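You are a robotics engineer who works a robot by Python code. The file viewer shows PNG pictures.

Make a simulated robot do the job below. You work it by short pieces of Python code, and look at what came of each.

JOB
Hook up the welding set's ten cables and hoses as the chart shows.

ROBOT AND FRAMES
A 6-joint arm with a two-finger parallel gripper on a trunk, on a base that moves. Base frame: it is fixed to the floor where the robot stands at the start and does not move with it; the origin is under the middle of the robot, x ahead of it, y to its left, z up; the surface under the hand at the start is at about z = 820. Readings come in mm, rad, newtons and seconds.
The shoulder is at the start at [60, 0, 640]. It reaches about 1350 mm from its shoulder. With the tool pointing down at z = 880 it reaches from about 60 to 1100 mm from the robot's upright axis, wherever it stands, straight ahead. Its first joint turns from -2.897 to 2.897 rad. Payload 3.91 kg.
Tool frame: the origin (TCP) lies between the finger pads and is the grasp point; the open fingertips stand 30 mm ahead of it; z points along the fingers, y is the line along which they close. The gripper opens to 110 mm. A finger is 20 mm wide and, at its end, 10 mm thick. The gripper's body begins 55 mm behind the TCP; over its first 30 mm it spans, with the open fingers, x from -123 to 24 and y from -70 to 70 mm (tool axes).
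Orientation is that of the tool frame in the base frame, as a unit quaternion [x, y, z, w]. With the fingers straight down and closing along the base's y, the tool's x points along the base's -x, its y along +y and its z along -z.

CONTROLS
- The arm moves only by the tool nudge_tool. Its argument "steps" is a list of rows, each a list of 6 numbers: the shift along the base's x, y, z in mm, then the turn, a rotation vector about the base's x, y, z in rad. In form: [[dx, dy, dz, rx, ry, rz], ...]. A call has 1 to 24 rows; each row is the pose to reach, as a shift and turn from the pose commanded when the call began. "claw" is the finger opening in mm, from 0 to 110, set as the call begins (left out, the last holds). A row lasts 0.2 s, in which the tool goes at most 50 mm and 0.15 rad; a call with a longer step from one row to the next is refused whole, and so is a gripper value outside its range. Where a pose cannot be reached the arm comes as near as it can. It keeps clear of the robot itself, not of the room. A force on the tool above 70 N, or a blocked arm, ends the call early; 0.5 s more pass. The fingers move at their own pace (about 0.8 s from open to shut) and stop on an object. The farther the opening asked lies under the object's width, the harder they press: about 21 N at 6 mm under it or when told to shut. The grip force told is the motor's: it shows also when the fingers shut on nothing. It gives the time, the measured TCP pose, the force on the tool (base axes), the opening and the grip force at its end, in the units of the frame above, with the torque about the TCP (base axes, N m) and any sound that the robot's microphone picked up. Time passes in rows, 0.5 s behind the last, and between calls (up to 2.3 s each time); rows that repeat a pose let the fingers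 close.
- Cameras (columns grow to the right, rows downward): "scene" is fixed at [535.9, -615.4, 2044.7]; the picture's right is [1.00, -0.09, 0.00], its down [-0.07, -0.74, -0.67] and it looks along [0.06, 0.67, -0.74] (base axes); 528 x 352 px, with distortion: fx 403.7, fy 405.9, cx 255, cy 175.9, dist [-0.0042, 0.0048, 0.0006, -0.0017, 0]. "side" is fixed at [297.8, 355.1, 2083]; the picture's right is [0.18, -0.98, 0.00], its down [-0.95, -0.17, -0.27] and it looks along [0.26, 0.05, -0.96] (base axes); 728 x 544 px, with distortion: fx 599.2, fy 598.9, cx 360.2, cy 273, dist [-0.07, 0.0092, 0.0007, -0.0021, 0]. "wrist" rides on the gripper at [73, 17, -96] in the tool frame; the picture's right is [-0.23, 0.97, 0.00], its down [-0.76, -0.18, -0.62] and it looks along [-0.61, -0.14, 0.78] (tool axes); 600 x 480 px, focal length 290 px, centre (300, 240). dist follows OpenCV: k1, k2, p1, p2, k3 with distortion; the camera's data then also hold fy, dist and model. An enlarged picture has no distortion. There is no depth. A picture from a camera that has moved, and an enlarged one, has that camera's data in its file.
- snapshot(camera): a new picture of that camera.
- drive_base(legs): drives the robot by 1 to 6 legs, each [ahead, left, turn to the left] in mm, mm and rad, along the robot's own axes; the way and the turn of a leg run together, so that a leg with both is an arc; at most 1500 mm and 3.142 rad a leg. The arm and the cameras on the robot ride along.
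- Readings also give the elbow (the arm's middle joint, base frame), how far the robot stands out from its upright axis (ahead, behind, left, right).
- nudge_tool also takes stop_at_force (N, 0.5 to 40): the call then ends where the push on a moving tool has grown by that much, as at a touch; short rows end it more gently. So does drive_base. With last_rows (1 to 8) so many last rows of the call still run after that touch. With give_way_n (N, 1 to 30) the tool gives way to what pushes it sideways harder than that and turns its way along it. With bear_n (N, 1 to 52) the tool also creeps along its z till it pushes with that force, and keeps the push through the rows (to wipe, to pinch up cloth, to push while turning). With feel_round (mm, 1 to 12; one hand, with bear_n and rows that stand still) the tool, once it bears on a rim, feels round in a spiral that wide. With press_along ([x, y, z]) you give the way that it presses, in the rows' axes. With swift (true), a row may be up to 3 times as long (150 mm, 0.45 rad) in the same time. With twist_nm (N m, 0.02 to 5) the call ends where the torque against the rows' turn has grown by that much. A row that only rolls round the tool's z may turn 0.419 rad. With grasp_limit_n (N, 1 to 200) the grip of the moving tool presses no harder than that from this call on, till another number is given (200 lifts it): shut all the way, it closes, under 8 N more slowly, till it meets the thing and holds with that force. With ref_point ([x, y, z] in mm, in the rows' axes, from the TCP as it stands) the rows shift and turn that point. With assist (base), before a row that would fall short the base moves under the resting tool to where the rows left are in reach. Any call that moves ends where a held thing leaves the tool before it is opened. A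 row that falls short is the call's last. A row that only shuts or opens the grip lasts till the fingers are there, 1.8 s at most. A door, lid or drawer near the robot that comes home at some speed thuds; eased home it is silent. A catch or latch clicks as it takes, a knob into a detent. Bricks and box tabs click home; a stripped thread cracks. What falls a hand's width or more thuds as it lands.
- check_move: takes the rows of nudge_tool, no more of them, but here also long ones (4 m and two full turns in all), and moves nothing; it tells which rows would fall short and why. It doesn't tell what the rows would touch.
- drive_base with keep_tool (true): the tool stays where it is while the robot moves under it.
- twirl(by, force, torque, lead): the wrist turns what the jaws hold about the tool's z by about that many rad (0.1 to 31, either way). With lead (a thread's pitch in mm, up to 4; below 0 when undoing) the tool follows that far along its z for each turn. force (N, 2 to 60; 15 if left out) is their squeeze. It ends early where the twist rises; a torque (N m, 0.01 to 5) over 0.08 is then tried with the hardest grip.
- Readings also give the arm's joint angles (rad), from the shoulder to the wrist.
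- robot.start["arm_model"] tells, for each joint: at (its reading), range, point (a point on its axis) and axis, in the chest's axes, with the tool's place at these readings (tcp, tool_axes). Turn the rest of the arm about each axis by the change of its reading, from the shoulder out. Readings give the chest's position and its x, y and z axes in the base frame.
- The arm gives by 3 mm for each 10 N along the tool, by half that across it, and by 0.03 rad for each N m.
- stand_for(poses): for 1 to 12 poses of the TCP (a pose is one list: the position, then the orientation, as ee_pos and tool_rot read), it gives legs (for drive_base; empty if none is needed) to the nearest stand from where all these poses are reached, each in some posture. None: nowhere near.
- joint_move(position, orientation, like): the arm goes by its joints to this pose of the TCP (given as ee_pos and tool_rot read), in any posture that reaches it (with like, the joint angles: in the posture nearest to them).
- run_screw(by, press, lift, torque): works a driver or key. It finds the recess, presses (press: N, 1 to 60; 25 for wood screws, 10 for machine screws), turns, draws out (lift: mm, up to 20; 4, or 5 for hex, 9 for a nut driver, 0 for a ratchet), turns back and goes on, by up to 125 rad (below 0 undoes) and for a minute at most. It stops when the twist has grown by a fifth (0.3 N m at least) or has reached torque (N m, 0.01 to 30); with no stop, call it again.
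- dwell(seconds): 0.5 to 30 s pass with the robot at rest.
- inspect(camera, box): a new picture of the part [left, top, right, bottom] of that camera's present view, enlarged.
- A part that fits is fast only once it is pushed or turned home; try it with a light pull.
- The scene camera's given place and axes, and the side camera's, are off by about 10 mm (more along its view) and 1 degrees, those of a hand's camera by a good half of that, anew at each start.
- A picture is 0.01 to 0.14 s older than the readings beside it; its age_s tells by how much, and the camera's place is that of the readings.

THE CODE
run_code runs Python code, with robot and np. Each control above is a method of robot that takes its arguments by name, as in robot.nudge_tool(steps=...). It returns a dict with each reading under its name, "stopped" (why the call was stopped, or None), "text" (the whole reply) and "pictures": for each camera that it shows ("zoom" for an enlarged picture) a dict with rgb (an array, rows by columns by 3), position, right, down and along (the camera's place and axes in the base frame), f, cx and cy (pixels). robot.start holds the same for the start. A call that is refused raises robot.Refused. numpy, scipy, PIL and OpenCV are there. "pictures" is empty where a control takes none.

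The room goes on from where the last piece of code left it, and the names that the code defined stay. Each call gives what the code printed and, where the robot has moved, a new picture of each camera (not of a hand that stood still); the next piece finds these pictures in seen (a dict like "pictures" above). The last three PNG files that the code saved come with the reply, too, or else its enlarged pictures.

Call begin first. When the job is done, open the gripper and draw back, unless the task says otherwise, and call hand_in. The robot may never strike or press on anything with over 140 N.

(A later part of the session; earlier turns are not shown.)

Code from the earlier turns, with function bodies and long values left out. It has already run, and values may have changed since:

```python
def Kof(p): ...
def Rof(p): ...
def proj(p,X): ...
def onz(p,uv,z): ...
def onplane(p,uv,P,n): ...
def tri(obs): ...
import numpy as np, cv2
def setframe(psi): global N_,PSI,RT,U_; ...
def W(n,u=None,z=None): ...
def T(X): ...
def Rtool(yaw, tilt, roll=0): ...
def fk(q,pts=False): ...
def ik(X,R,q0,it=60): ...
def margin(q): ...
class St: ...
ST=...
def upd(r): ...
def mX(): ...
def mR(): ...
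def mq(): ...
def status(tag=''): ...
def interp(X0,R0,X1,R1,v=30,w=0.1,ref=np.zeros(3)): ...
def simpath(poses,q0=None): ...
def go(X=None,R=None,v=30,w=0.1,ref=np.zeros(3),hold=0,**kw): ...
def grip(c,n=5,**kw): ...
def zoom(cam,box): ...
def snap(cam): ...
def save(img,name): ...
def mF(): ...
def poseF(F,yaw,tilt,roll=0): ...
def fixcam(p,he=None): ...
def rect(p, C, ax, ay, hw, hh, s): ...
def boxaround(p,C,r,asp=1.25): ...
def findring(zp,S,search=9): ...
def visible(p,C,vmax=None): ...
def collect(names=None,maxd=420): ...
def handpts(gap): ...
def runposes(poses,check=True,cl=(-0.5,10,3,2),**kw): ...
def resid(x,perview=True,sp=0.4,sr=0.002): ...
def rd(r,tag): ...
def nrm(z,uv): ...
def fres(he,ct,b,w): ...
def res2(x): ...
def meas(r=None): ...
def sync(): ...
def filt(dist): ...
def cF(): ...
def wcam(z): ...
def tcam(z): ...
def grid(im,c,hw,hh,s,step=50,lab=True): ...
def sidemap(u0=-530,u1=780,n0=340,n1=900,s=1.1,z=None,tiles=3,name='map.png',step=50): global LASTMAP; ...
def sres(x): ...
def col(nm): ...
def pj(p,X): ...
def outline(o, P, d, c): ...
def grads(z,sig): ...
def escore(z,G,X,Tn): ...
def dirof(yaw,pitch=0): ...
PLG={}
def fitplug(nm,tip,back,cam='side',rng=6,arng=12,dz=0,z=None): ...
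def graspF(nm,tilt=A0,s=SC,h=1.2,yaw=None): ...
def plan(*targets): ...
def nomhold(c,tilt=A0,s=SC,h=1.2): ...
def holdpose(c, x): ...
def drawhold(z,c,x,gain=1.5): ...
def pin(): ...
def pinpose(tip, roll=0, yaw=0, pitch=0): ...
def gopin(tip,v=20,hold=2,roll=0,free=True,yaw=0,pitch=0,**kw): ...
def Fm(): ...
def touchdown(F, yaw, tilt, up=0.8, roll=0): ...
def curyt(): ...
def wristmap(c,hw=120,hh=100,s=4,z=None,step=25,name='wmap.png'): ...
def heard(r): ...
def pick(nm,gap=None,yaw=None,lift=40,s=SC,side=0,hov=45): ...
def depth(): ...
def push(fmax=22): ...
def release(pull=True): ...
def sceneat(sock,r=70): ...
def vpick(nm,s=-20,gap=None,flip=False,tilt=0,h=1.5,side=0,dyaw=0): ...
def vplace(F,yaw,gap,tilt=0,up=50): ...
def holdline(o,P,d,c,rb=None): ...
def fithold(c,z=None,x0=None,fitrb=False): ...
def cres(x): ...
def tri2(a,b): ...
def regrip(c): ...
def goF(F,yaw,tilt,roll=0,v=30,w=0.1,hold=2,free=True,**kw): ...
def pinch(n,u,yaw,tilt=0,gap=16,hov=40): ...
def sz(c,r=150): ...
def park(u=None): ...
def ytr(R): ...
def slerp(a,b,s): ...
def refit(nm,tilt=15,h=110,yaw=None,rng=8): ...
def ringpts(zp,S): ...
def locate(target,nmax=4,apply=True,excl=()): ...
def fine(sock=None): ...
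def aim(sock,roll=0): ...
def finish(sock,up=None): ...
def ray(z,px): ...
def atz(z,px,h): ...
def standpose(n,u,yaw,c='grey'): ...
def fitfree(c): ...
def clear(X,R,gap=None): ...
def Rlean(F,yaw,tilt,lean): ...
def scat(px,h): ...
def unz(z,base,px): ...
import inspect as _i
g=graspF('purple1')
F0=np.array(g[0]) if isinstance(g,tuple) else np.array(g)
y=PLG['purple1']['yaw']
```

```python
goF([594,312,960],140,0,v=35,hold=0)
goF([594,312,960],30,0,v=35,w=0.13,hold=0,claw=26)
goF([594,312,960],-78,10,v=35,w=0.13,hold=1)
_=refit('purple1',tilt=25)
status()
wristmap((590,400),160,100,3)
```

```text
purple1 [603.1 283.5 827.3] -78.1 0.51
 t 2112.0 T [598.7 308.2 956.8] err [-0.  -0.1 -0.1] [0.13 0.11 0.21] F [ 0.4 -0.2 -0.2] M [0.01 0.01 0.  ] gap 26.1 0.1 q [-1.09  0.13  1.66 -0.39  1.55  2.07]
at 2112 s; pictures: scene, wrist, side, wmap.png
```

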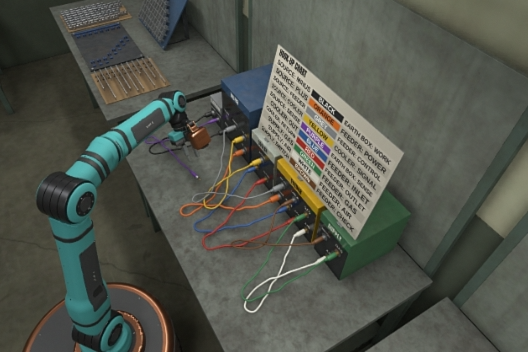

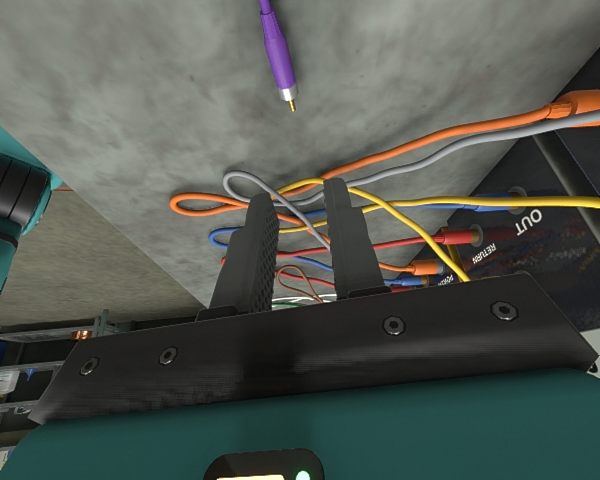

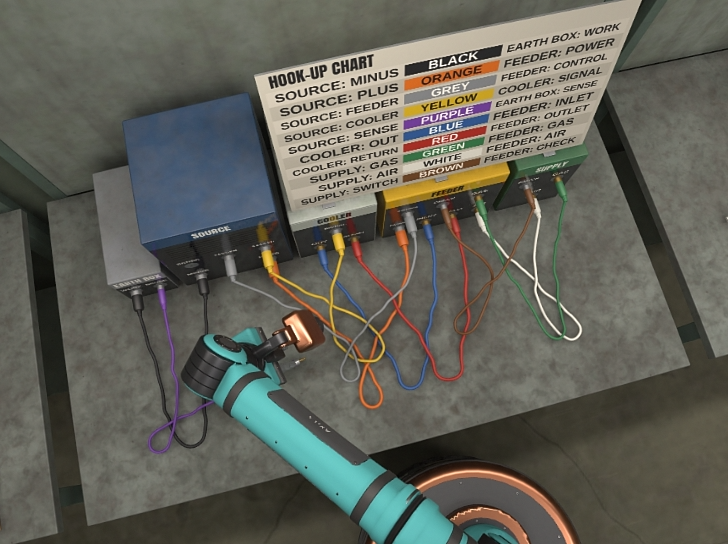

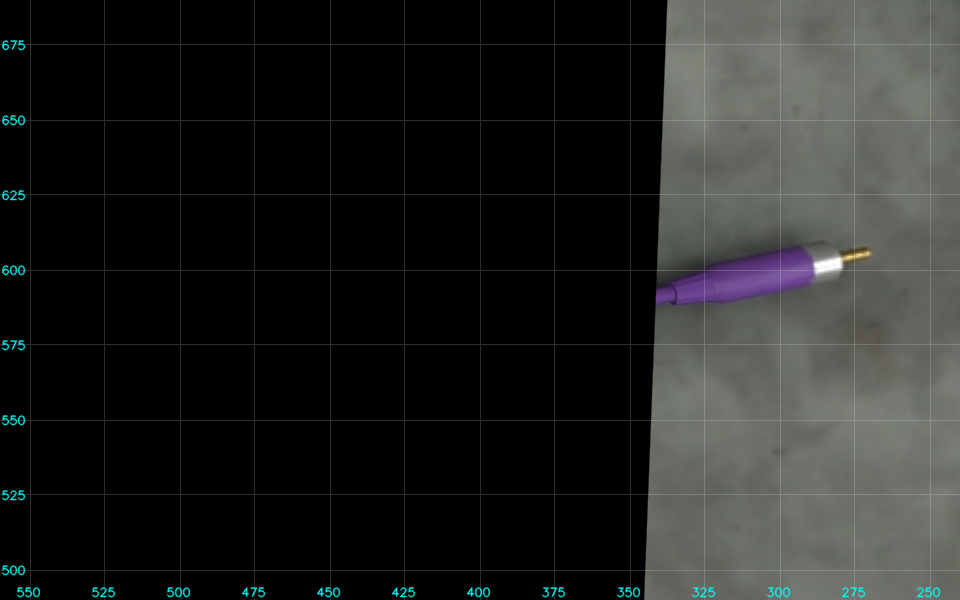

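```python
pick('purple1',gap=26,lift=25)
status(); print(ST.c, ST.hold)
```

```text
touch True corner height 0.6 [-0.2 -0.   2.8]
gripped t 2118.9 T [594.7 328.2 847.4] err [ 0.4 -0.9 -0.9] [-0.01  0.25  0.16] F [-0.5 -0.6  1.3] M [-0.02 -0.05 -0.03] gap 12.8 21.0 q [-1.22  0.29  1.78 -0.72  1.66  2.31] 
hold purple [-0.16 -0.14  0.07  0.11  0.  ] rb 5.41 score 0.66
 t 2119.9 T [593.8 328.6 871.6] err [-0.5 -0.4 -1.8] [ 0.35  0.09 -0.15] F [ 0.5  0.1 -0.4] M [-0.01  0.01  0.  ] gap 12.8 21.2 q [-1.22  0.27  1.75 -0.72  1.69  2.29] 
purple [-0.156 -0.138  0.074  0.105  0.   ]
at 2120 s; pictures: scene, wrist, side, 2262_zoom.png
```

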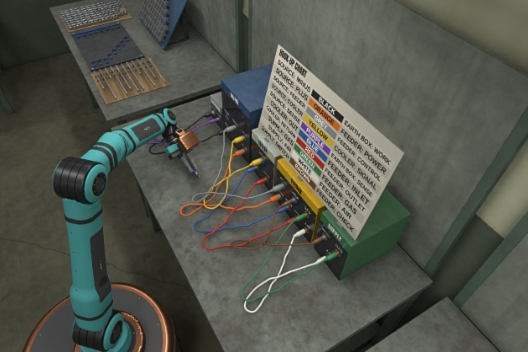

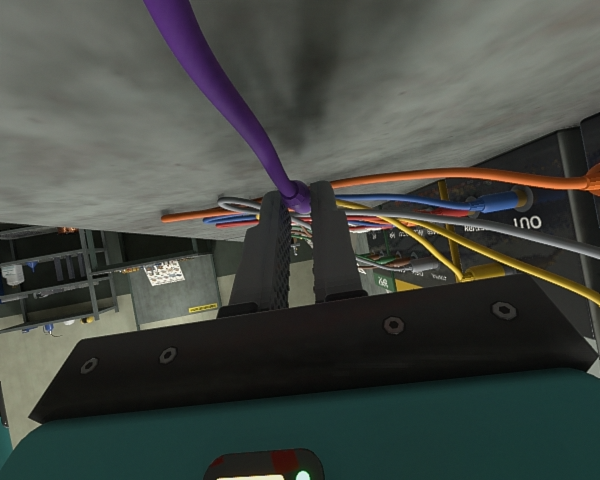

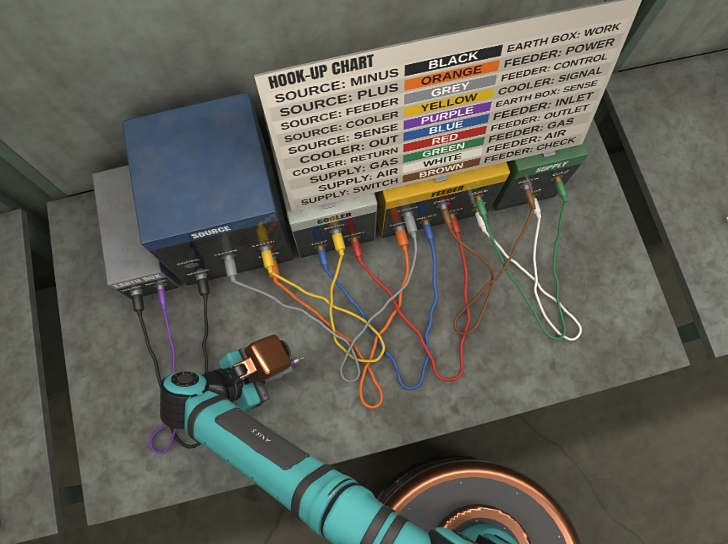

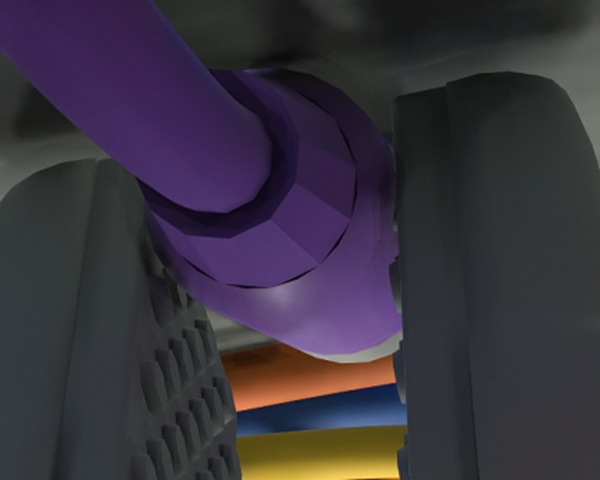

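```python
goF([610,340,900],-70,52,v=20,hold=0); status()
goF([640,390,935],-40,52,v=20,hold=0); status()
goF([690,441,965],0,52,v=20,hold=2); status()
a=robot.inspect(camera='scene',box=[130,95,250,185])
```

```text
t 2121.3 T [601.4 362.8 917.3] err [-0.5  0.6 -1.2] [0.12 0.08 0.1 ] F [ 0.3 -0.3 -0.4] M [ 0.04 -0.01 -0.01] gap 12.8 21.5 q [-1.25  0.26  1.68 -0.78  1.69  2.16] 
 t 2123.2 T [621.4 406.2 953.3] err [-0.5  1.  -0.2] [0.04 0.16 0.15] F [ 0.6 -0.5 -0.3] M [-0.02 -0.02 -0.03] gap 12.8 20.8 q [-1.3   0.19  1.71 -0.93  1.38  1.84] 
 t 2125.1 T [666.7 441.1 982.9] err [ 0.1  0.  -0.1] [-0.12  0.1  -0.04] F [-0.4  0.7 -0.4] M [-0.01 -0.05 -0.02] gap 12.8 21.5 q [-1.23  0.1   1.76 -0.92  0.8   1.31]
at 2125 s; pictures: scene, wrist, side, 2268_zoom.png
```

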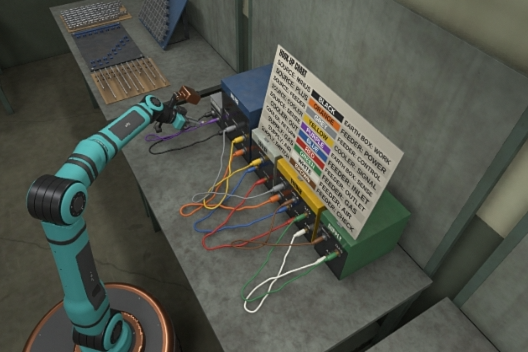

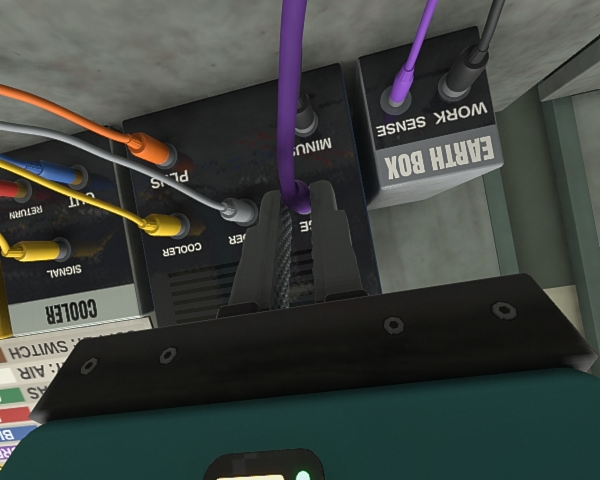

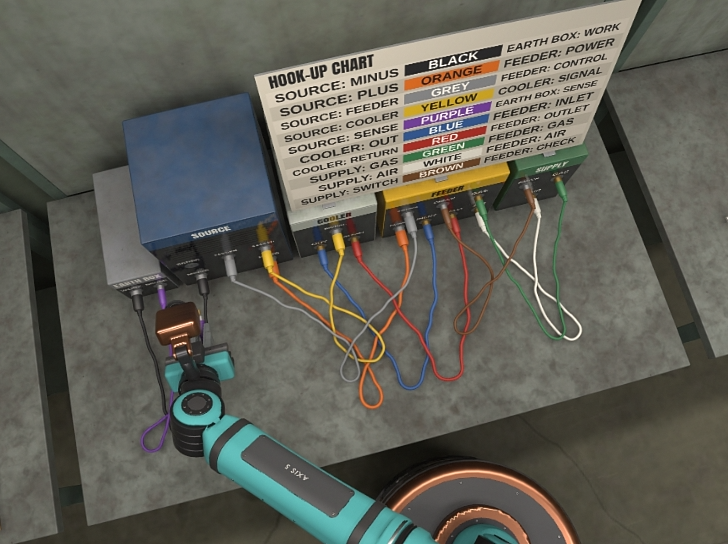

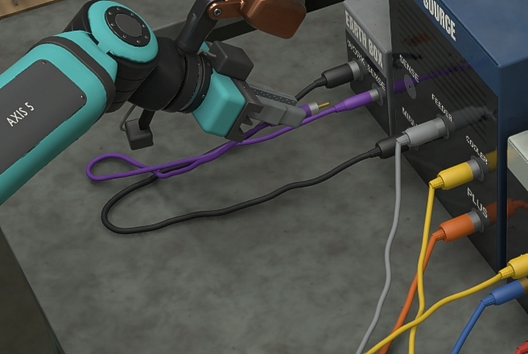

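```python
goF([750,441,965],0,52,v=15,hold=2); status()
r=finish('sSENSE')
print(r); status()
```

```text
t 2126.4 T [725.4 440.9 981.4] err [-0.5 -0.  -1. ] [-0.07  0.16 -0.1 ] F [ 0.   0.3 -0.5] M [ 0.02  0.02 -0.03] gap 12.8 21.4 q [-1.16  0.17  1.67 -0.88  0.76  1.24] 
hold purple [-0.12 -0.44  0.17 -0.16  0.  ] rb 5.37 score 0.62
hold purple [-0.12 -0.39  0.17 -0.15  0.  ] rb 5.38 score 0.59
locate [ 0.53 -0.6   1.02  0.81] {'sSENSE': (21, 32), 'sFEEDER': (72, 86), 'sMINUS': (29, 36), 'eSENSE': (91, 98)}
pin [-4.31 -0.46  1.08]
locate [0.07 0.8  0.04 0.2 ] {'sSENSE': (17, 33), 'sFEEDER': (71, 84), 'sMINUS': (23, 31), 'eSENSE': (93, 98), 'sCOOLER': (20, 88)}
pin [-3.93  0.71  0.25]
locate [-0.59 -0.26 -0.65  0.07] {'sSENSE': (18, 33), 'sFEEDER': (62, 82), 'sMINUS': (26, 40), 'eSENSE': (94, 99)}
pin [-4.59 -0.12 -0.6 ]
locate [0.81 0.42 0.69 0.26] {'sSENSE': (19, 29), 'sFEEDER': (73, 87), 'sMINUS': (27, 30), 'eSENSE': (95, 98), 'sCOOLER': (20, 86)}
pin [-3.19  0.4   0.57]
first [ 2.7  2.  -0.5] [-3.8  0.7 -1.5] None
  cmd 11.0 [6.  2.3 0.1] [-7.1  1.2 -1.2] 0.27 []
  cmd 13.0 [ 8.   1.3 -0.9] [-11.3   0.8  -2. ] 0.31 []
  cmd 15.0 [10.  -0.9 -0.6] [-10.9   1.5  -1.9] 0.28 []
  cmd 17.0 [13.4  0.5 -0.6] [-10.    0.5  -2. ] 0.27 ['heard: snap']
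  cmd 19.0 [13.8  0.4 -0.6] [-15.5  -0.   -2.8] 0.41 []
snap True
pull 3 [13.5  0.8  1.5] [ 5.1  2.5 -0.8] []
released t 2145.7 T [766.3 440.8 995.6] err [-0.5 -0.2 -0.8] [ 0.19 -0.1   0.05] F [-0.2 -0.6  0.5] M [ 0.01 -0.01 -0.02] gap 25.8 0.1 q [-1.13  0.22  1.6  -0.86  0.74  1.18] 
True
 t 2147.2 T [ 680.2  439.8 1068.3] err [-0.5 -0.9  0. ] [ 0.06 -0.22  0.14] F [ 0.4  0.1 -0.1] M [-0.01 -0.02  0.  ] gap 25.8 0.0 q [-1.18  0.13  1.51 -0.55  1.01  0.94]
at 2147 s; pictures: scene, wrist, side, hold.png, look.png
```

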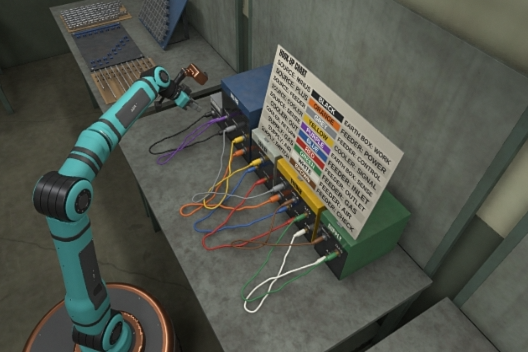

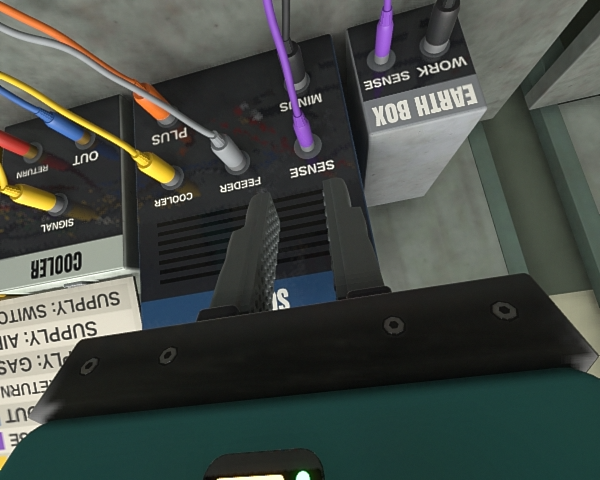

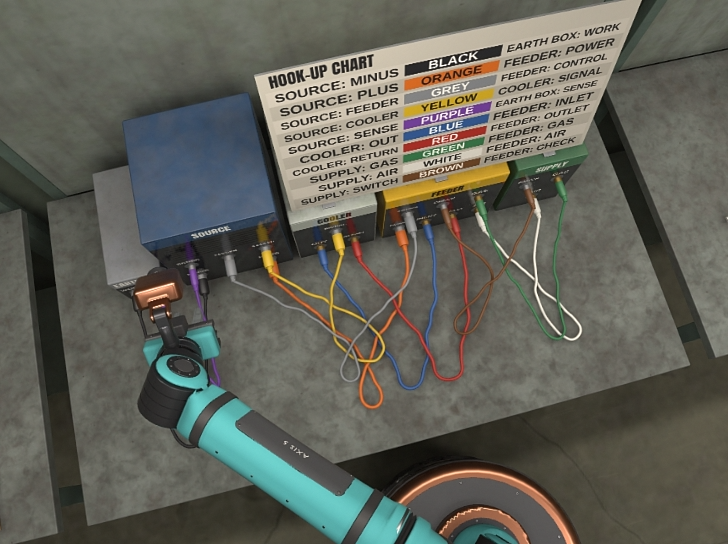

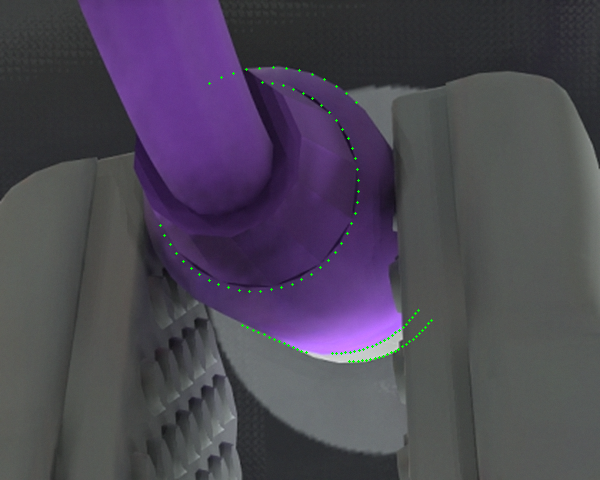

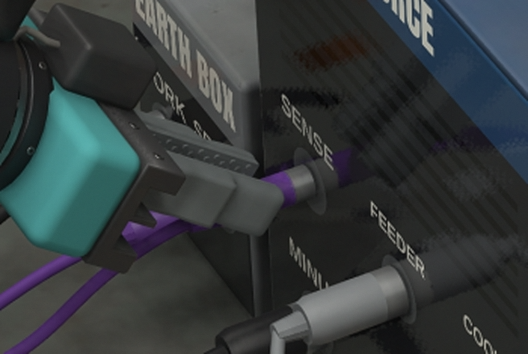

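```python
park(0)
status()
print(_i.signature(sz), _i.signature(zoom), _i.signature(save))
import cv2
def mont(ims,cols):
    h,w=ims[0].shape[:2]
    rows=(len(ims)+cols-1)//cols
    M=np.zeros((rows*h,cols*w,3),np.uint8)
    for i,im in enumerate(ims):
        M[(i//cols)*h:(i//cols+1)*h,(i%cols)*w:(i%cols+1)*w]=im[:h,:w]
    return M
boxes=[[120,235,230,317],[205,220,315,302],[295,200,405,282],[380,180,490,262],[470,155,580,237],[250,30,650,230]]
ims=[robot.inspect(camera='side',box=b)['pictures']['zoom']['rgb'] for b in boxes]
print([i.shape for i in ims])
ims=[cv2.resize(i,(728,544)) for i in ims]
save(mont(ims[:4],2),'final1.png'); save(mont(ims[4:],2),'final2.png')
```

```text
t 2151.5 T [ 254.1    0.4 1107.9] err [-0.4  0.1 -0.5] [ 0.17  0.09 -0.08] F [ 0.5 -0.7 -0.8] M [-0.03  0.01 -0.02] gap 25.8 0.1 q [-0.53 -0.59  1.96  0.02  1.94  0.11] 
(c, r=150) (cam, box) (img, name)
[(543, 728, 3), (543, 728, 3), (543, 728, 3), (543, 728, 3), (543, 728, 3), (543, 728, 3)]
at 2151 s; pictures: scene, wrist, side, final1.png, final2.png
```

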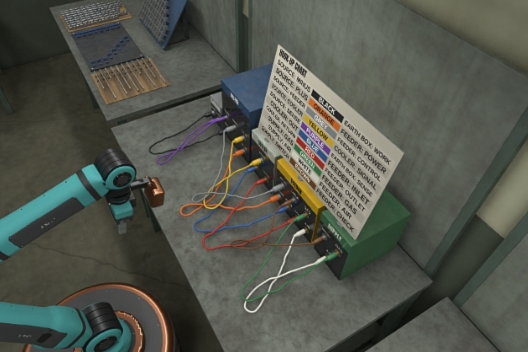

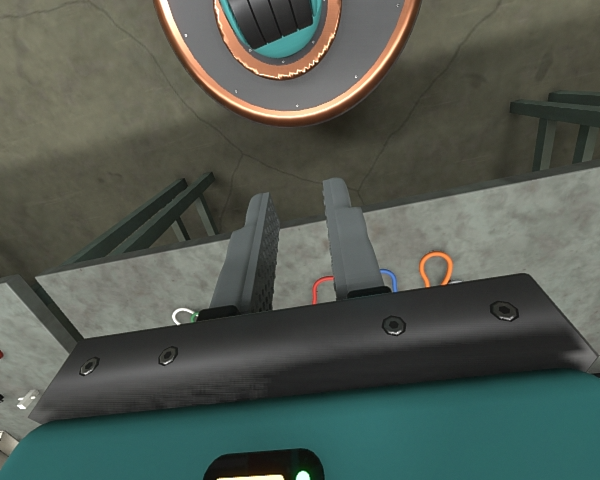

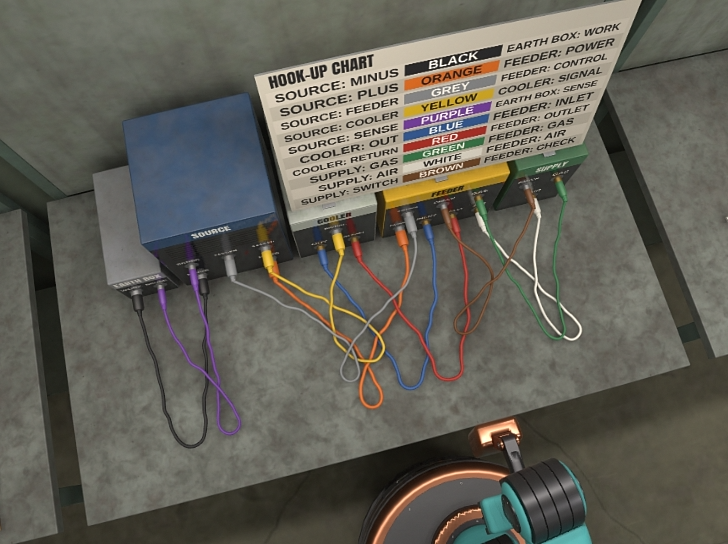

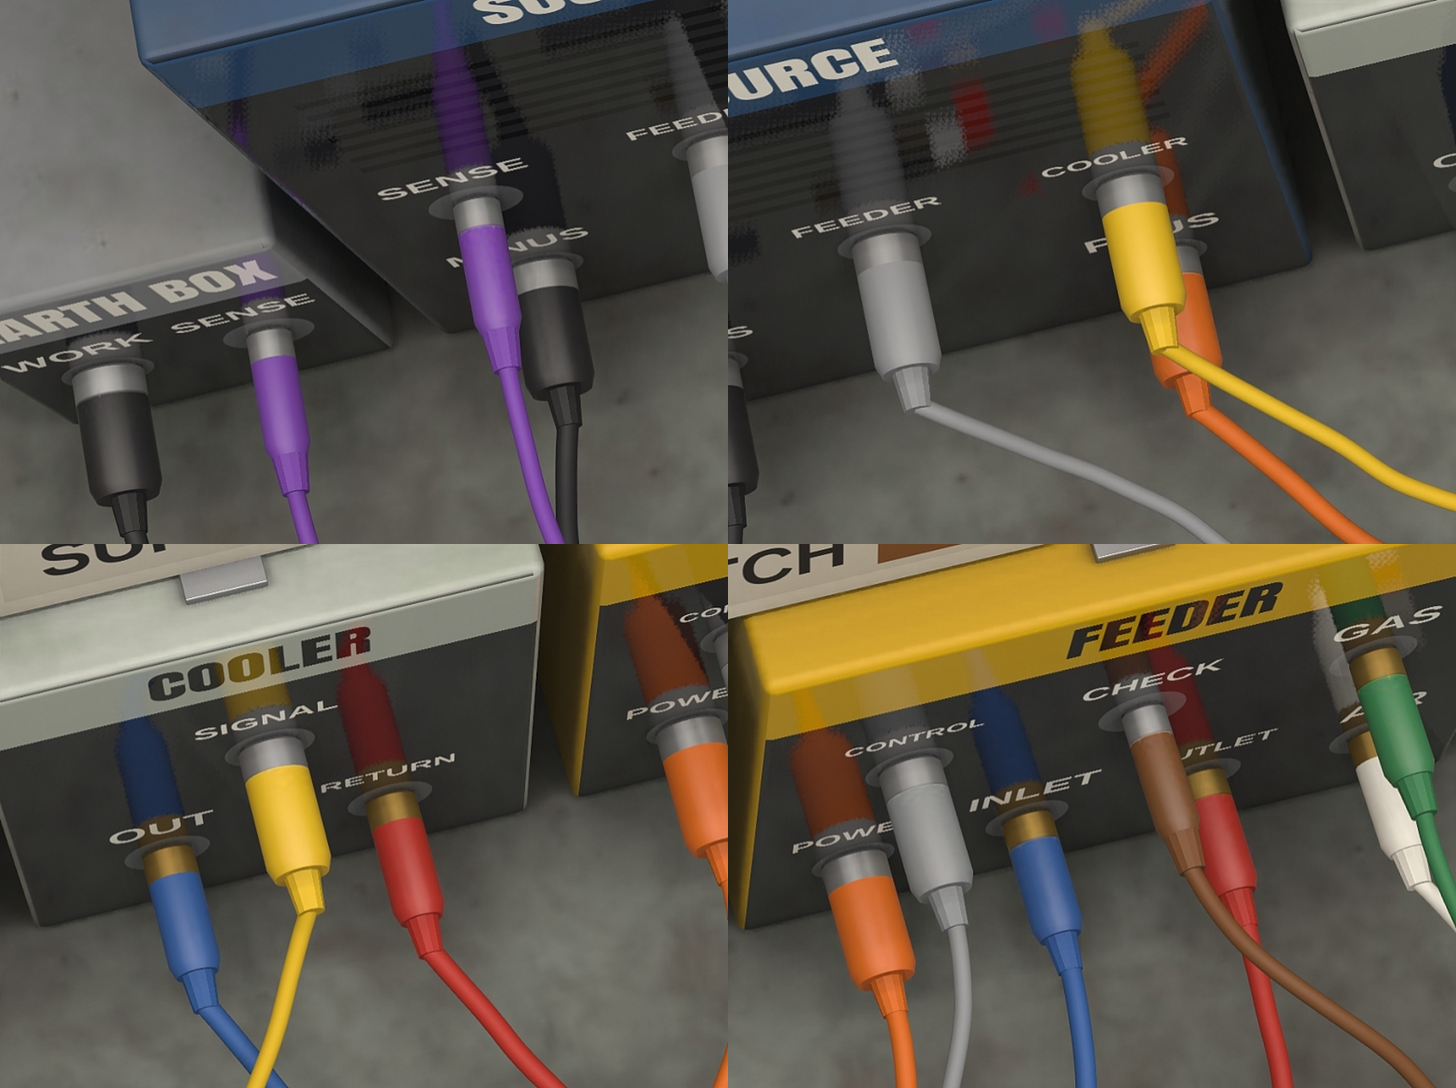

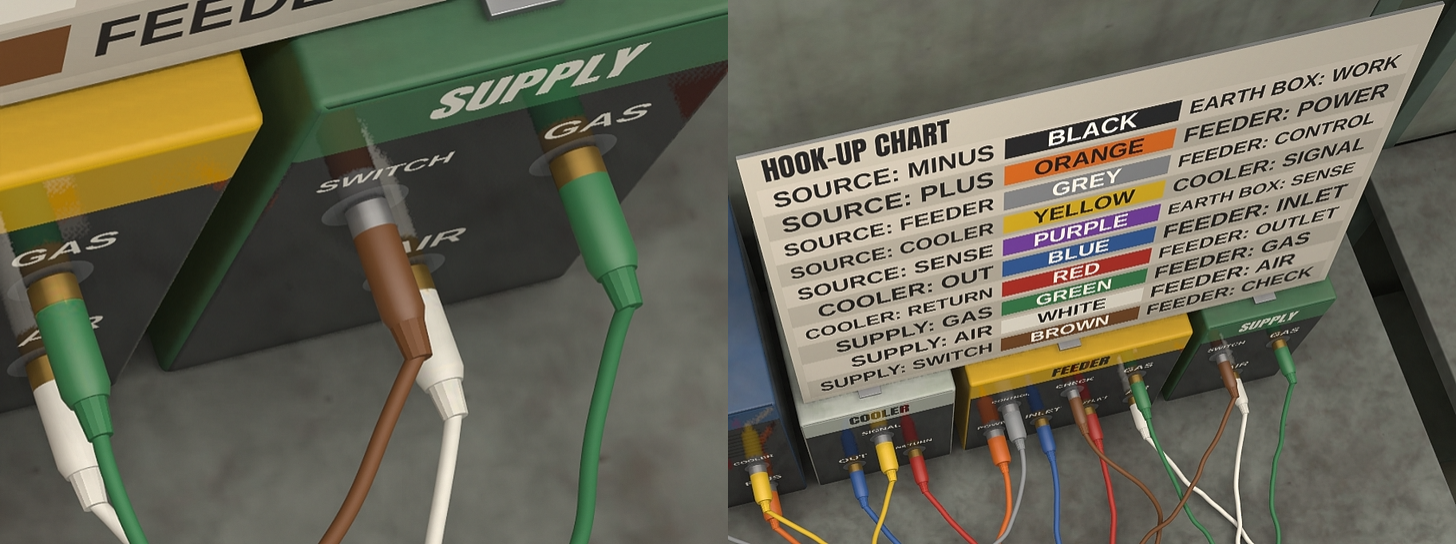

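```python
grip(80,5)
robot.dwell(seconds=5)
status()
boxes=[[200,100,272,148],[218,135,290,183],[240,170,312,218],[275,218,347,266]]
ims=[cv2.resize(robot.inspect(camera='scene',box=b)['pictures']['zoom']['rgb'],(720,480)) for b in boxes]
save(mont(ims,2),'final3.png')
s0=robot.start['pictures']['side']['rgb']; s1=robot.snapshot(camera='side')['pictures']['side']['rgb']
save(np.vstack([np.hstack([s0,s1]),np.hstack([cv2.absdiff(s0,s1),np.zeros_like(s0)])]),'final4.png')
```

```text
t 2153.0 T [ 256.     0.1 1109.2] err [ 1.5 -0.2  0.8] [ 0.17  0.09 -0.08] F [0.2 0.7 0. ] M [-0.03 -0.01  0.02] gap 80.1 0.1 q [-0.52 -0.59  1.96  0.02  1.94  0.11]
at 2158 s; pictures: scene, wrist, side, final3.png, final4.png
```

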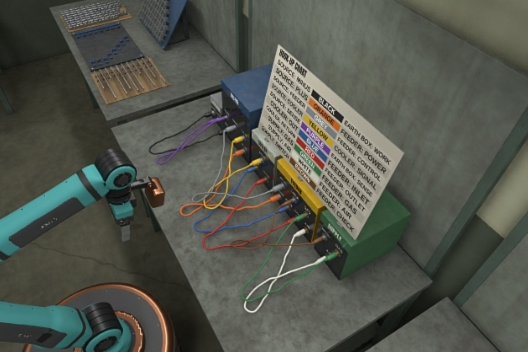

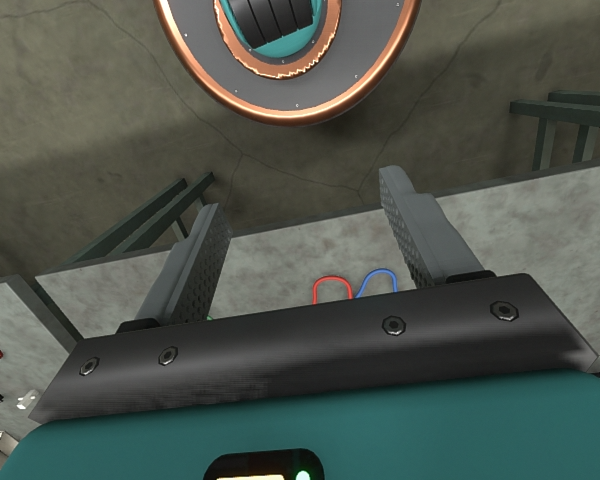

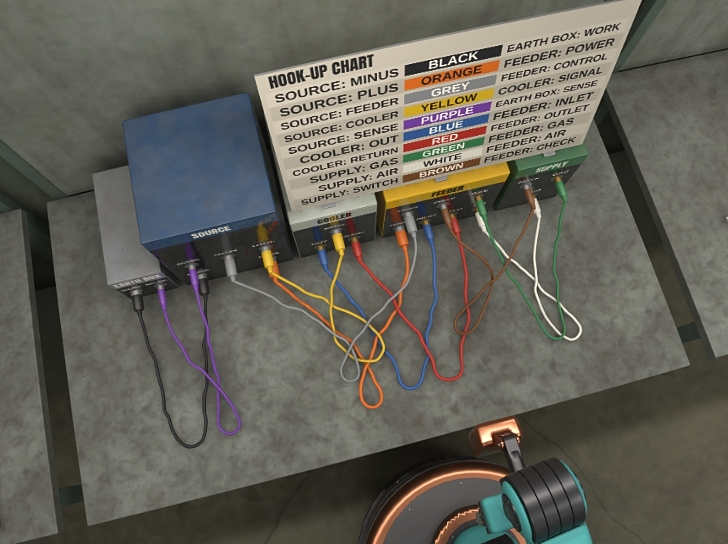

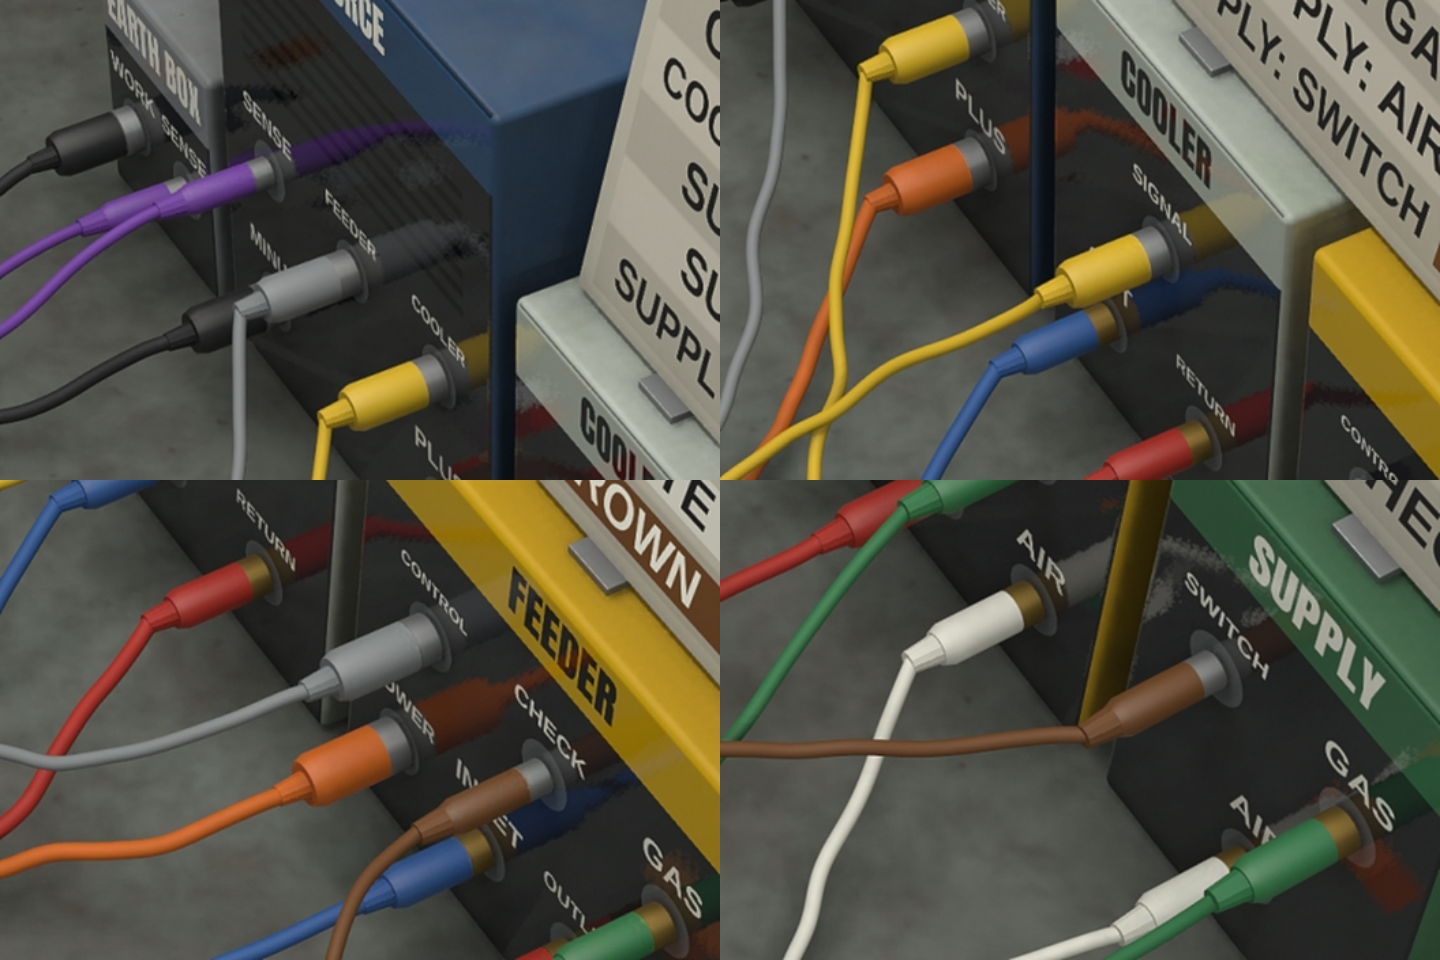

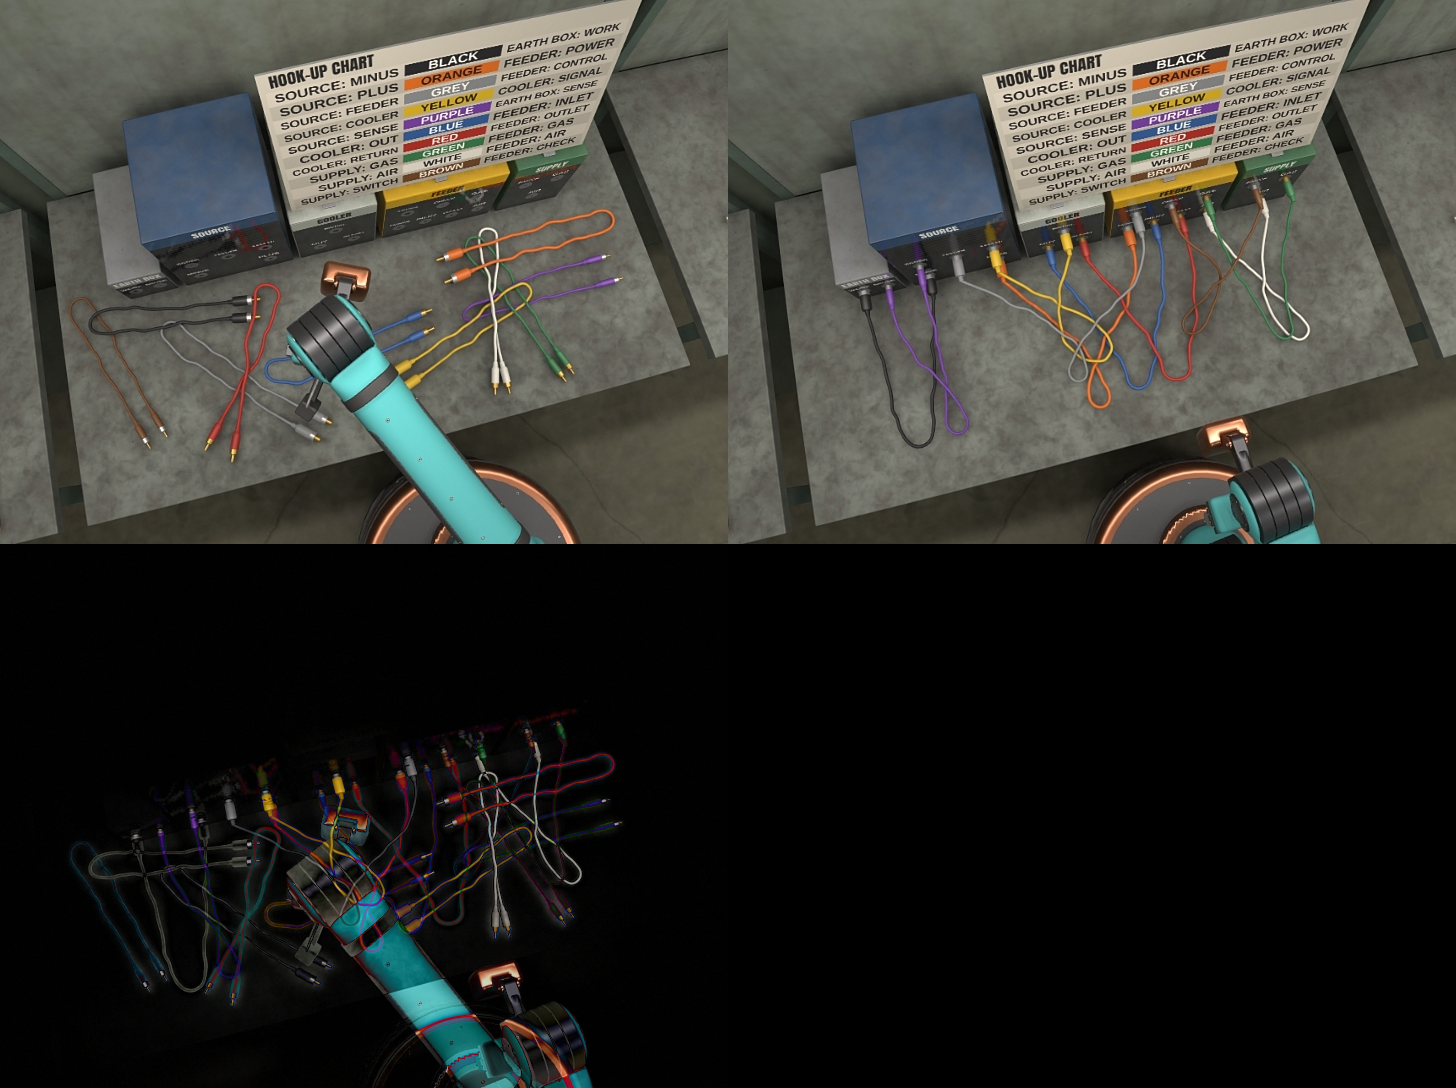

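Request:
hand_in()

```text
Handed in.
```

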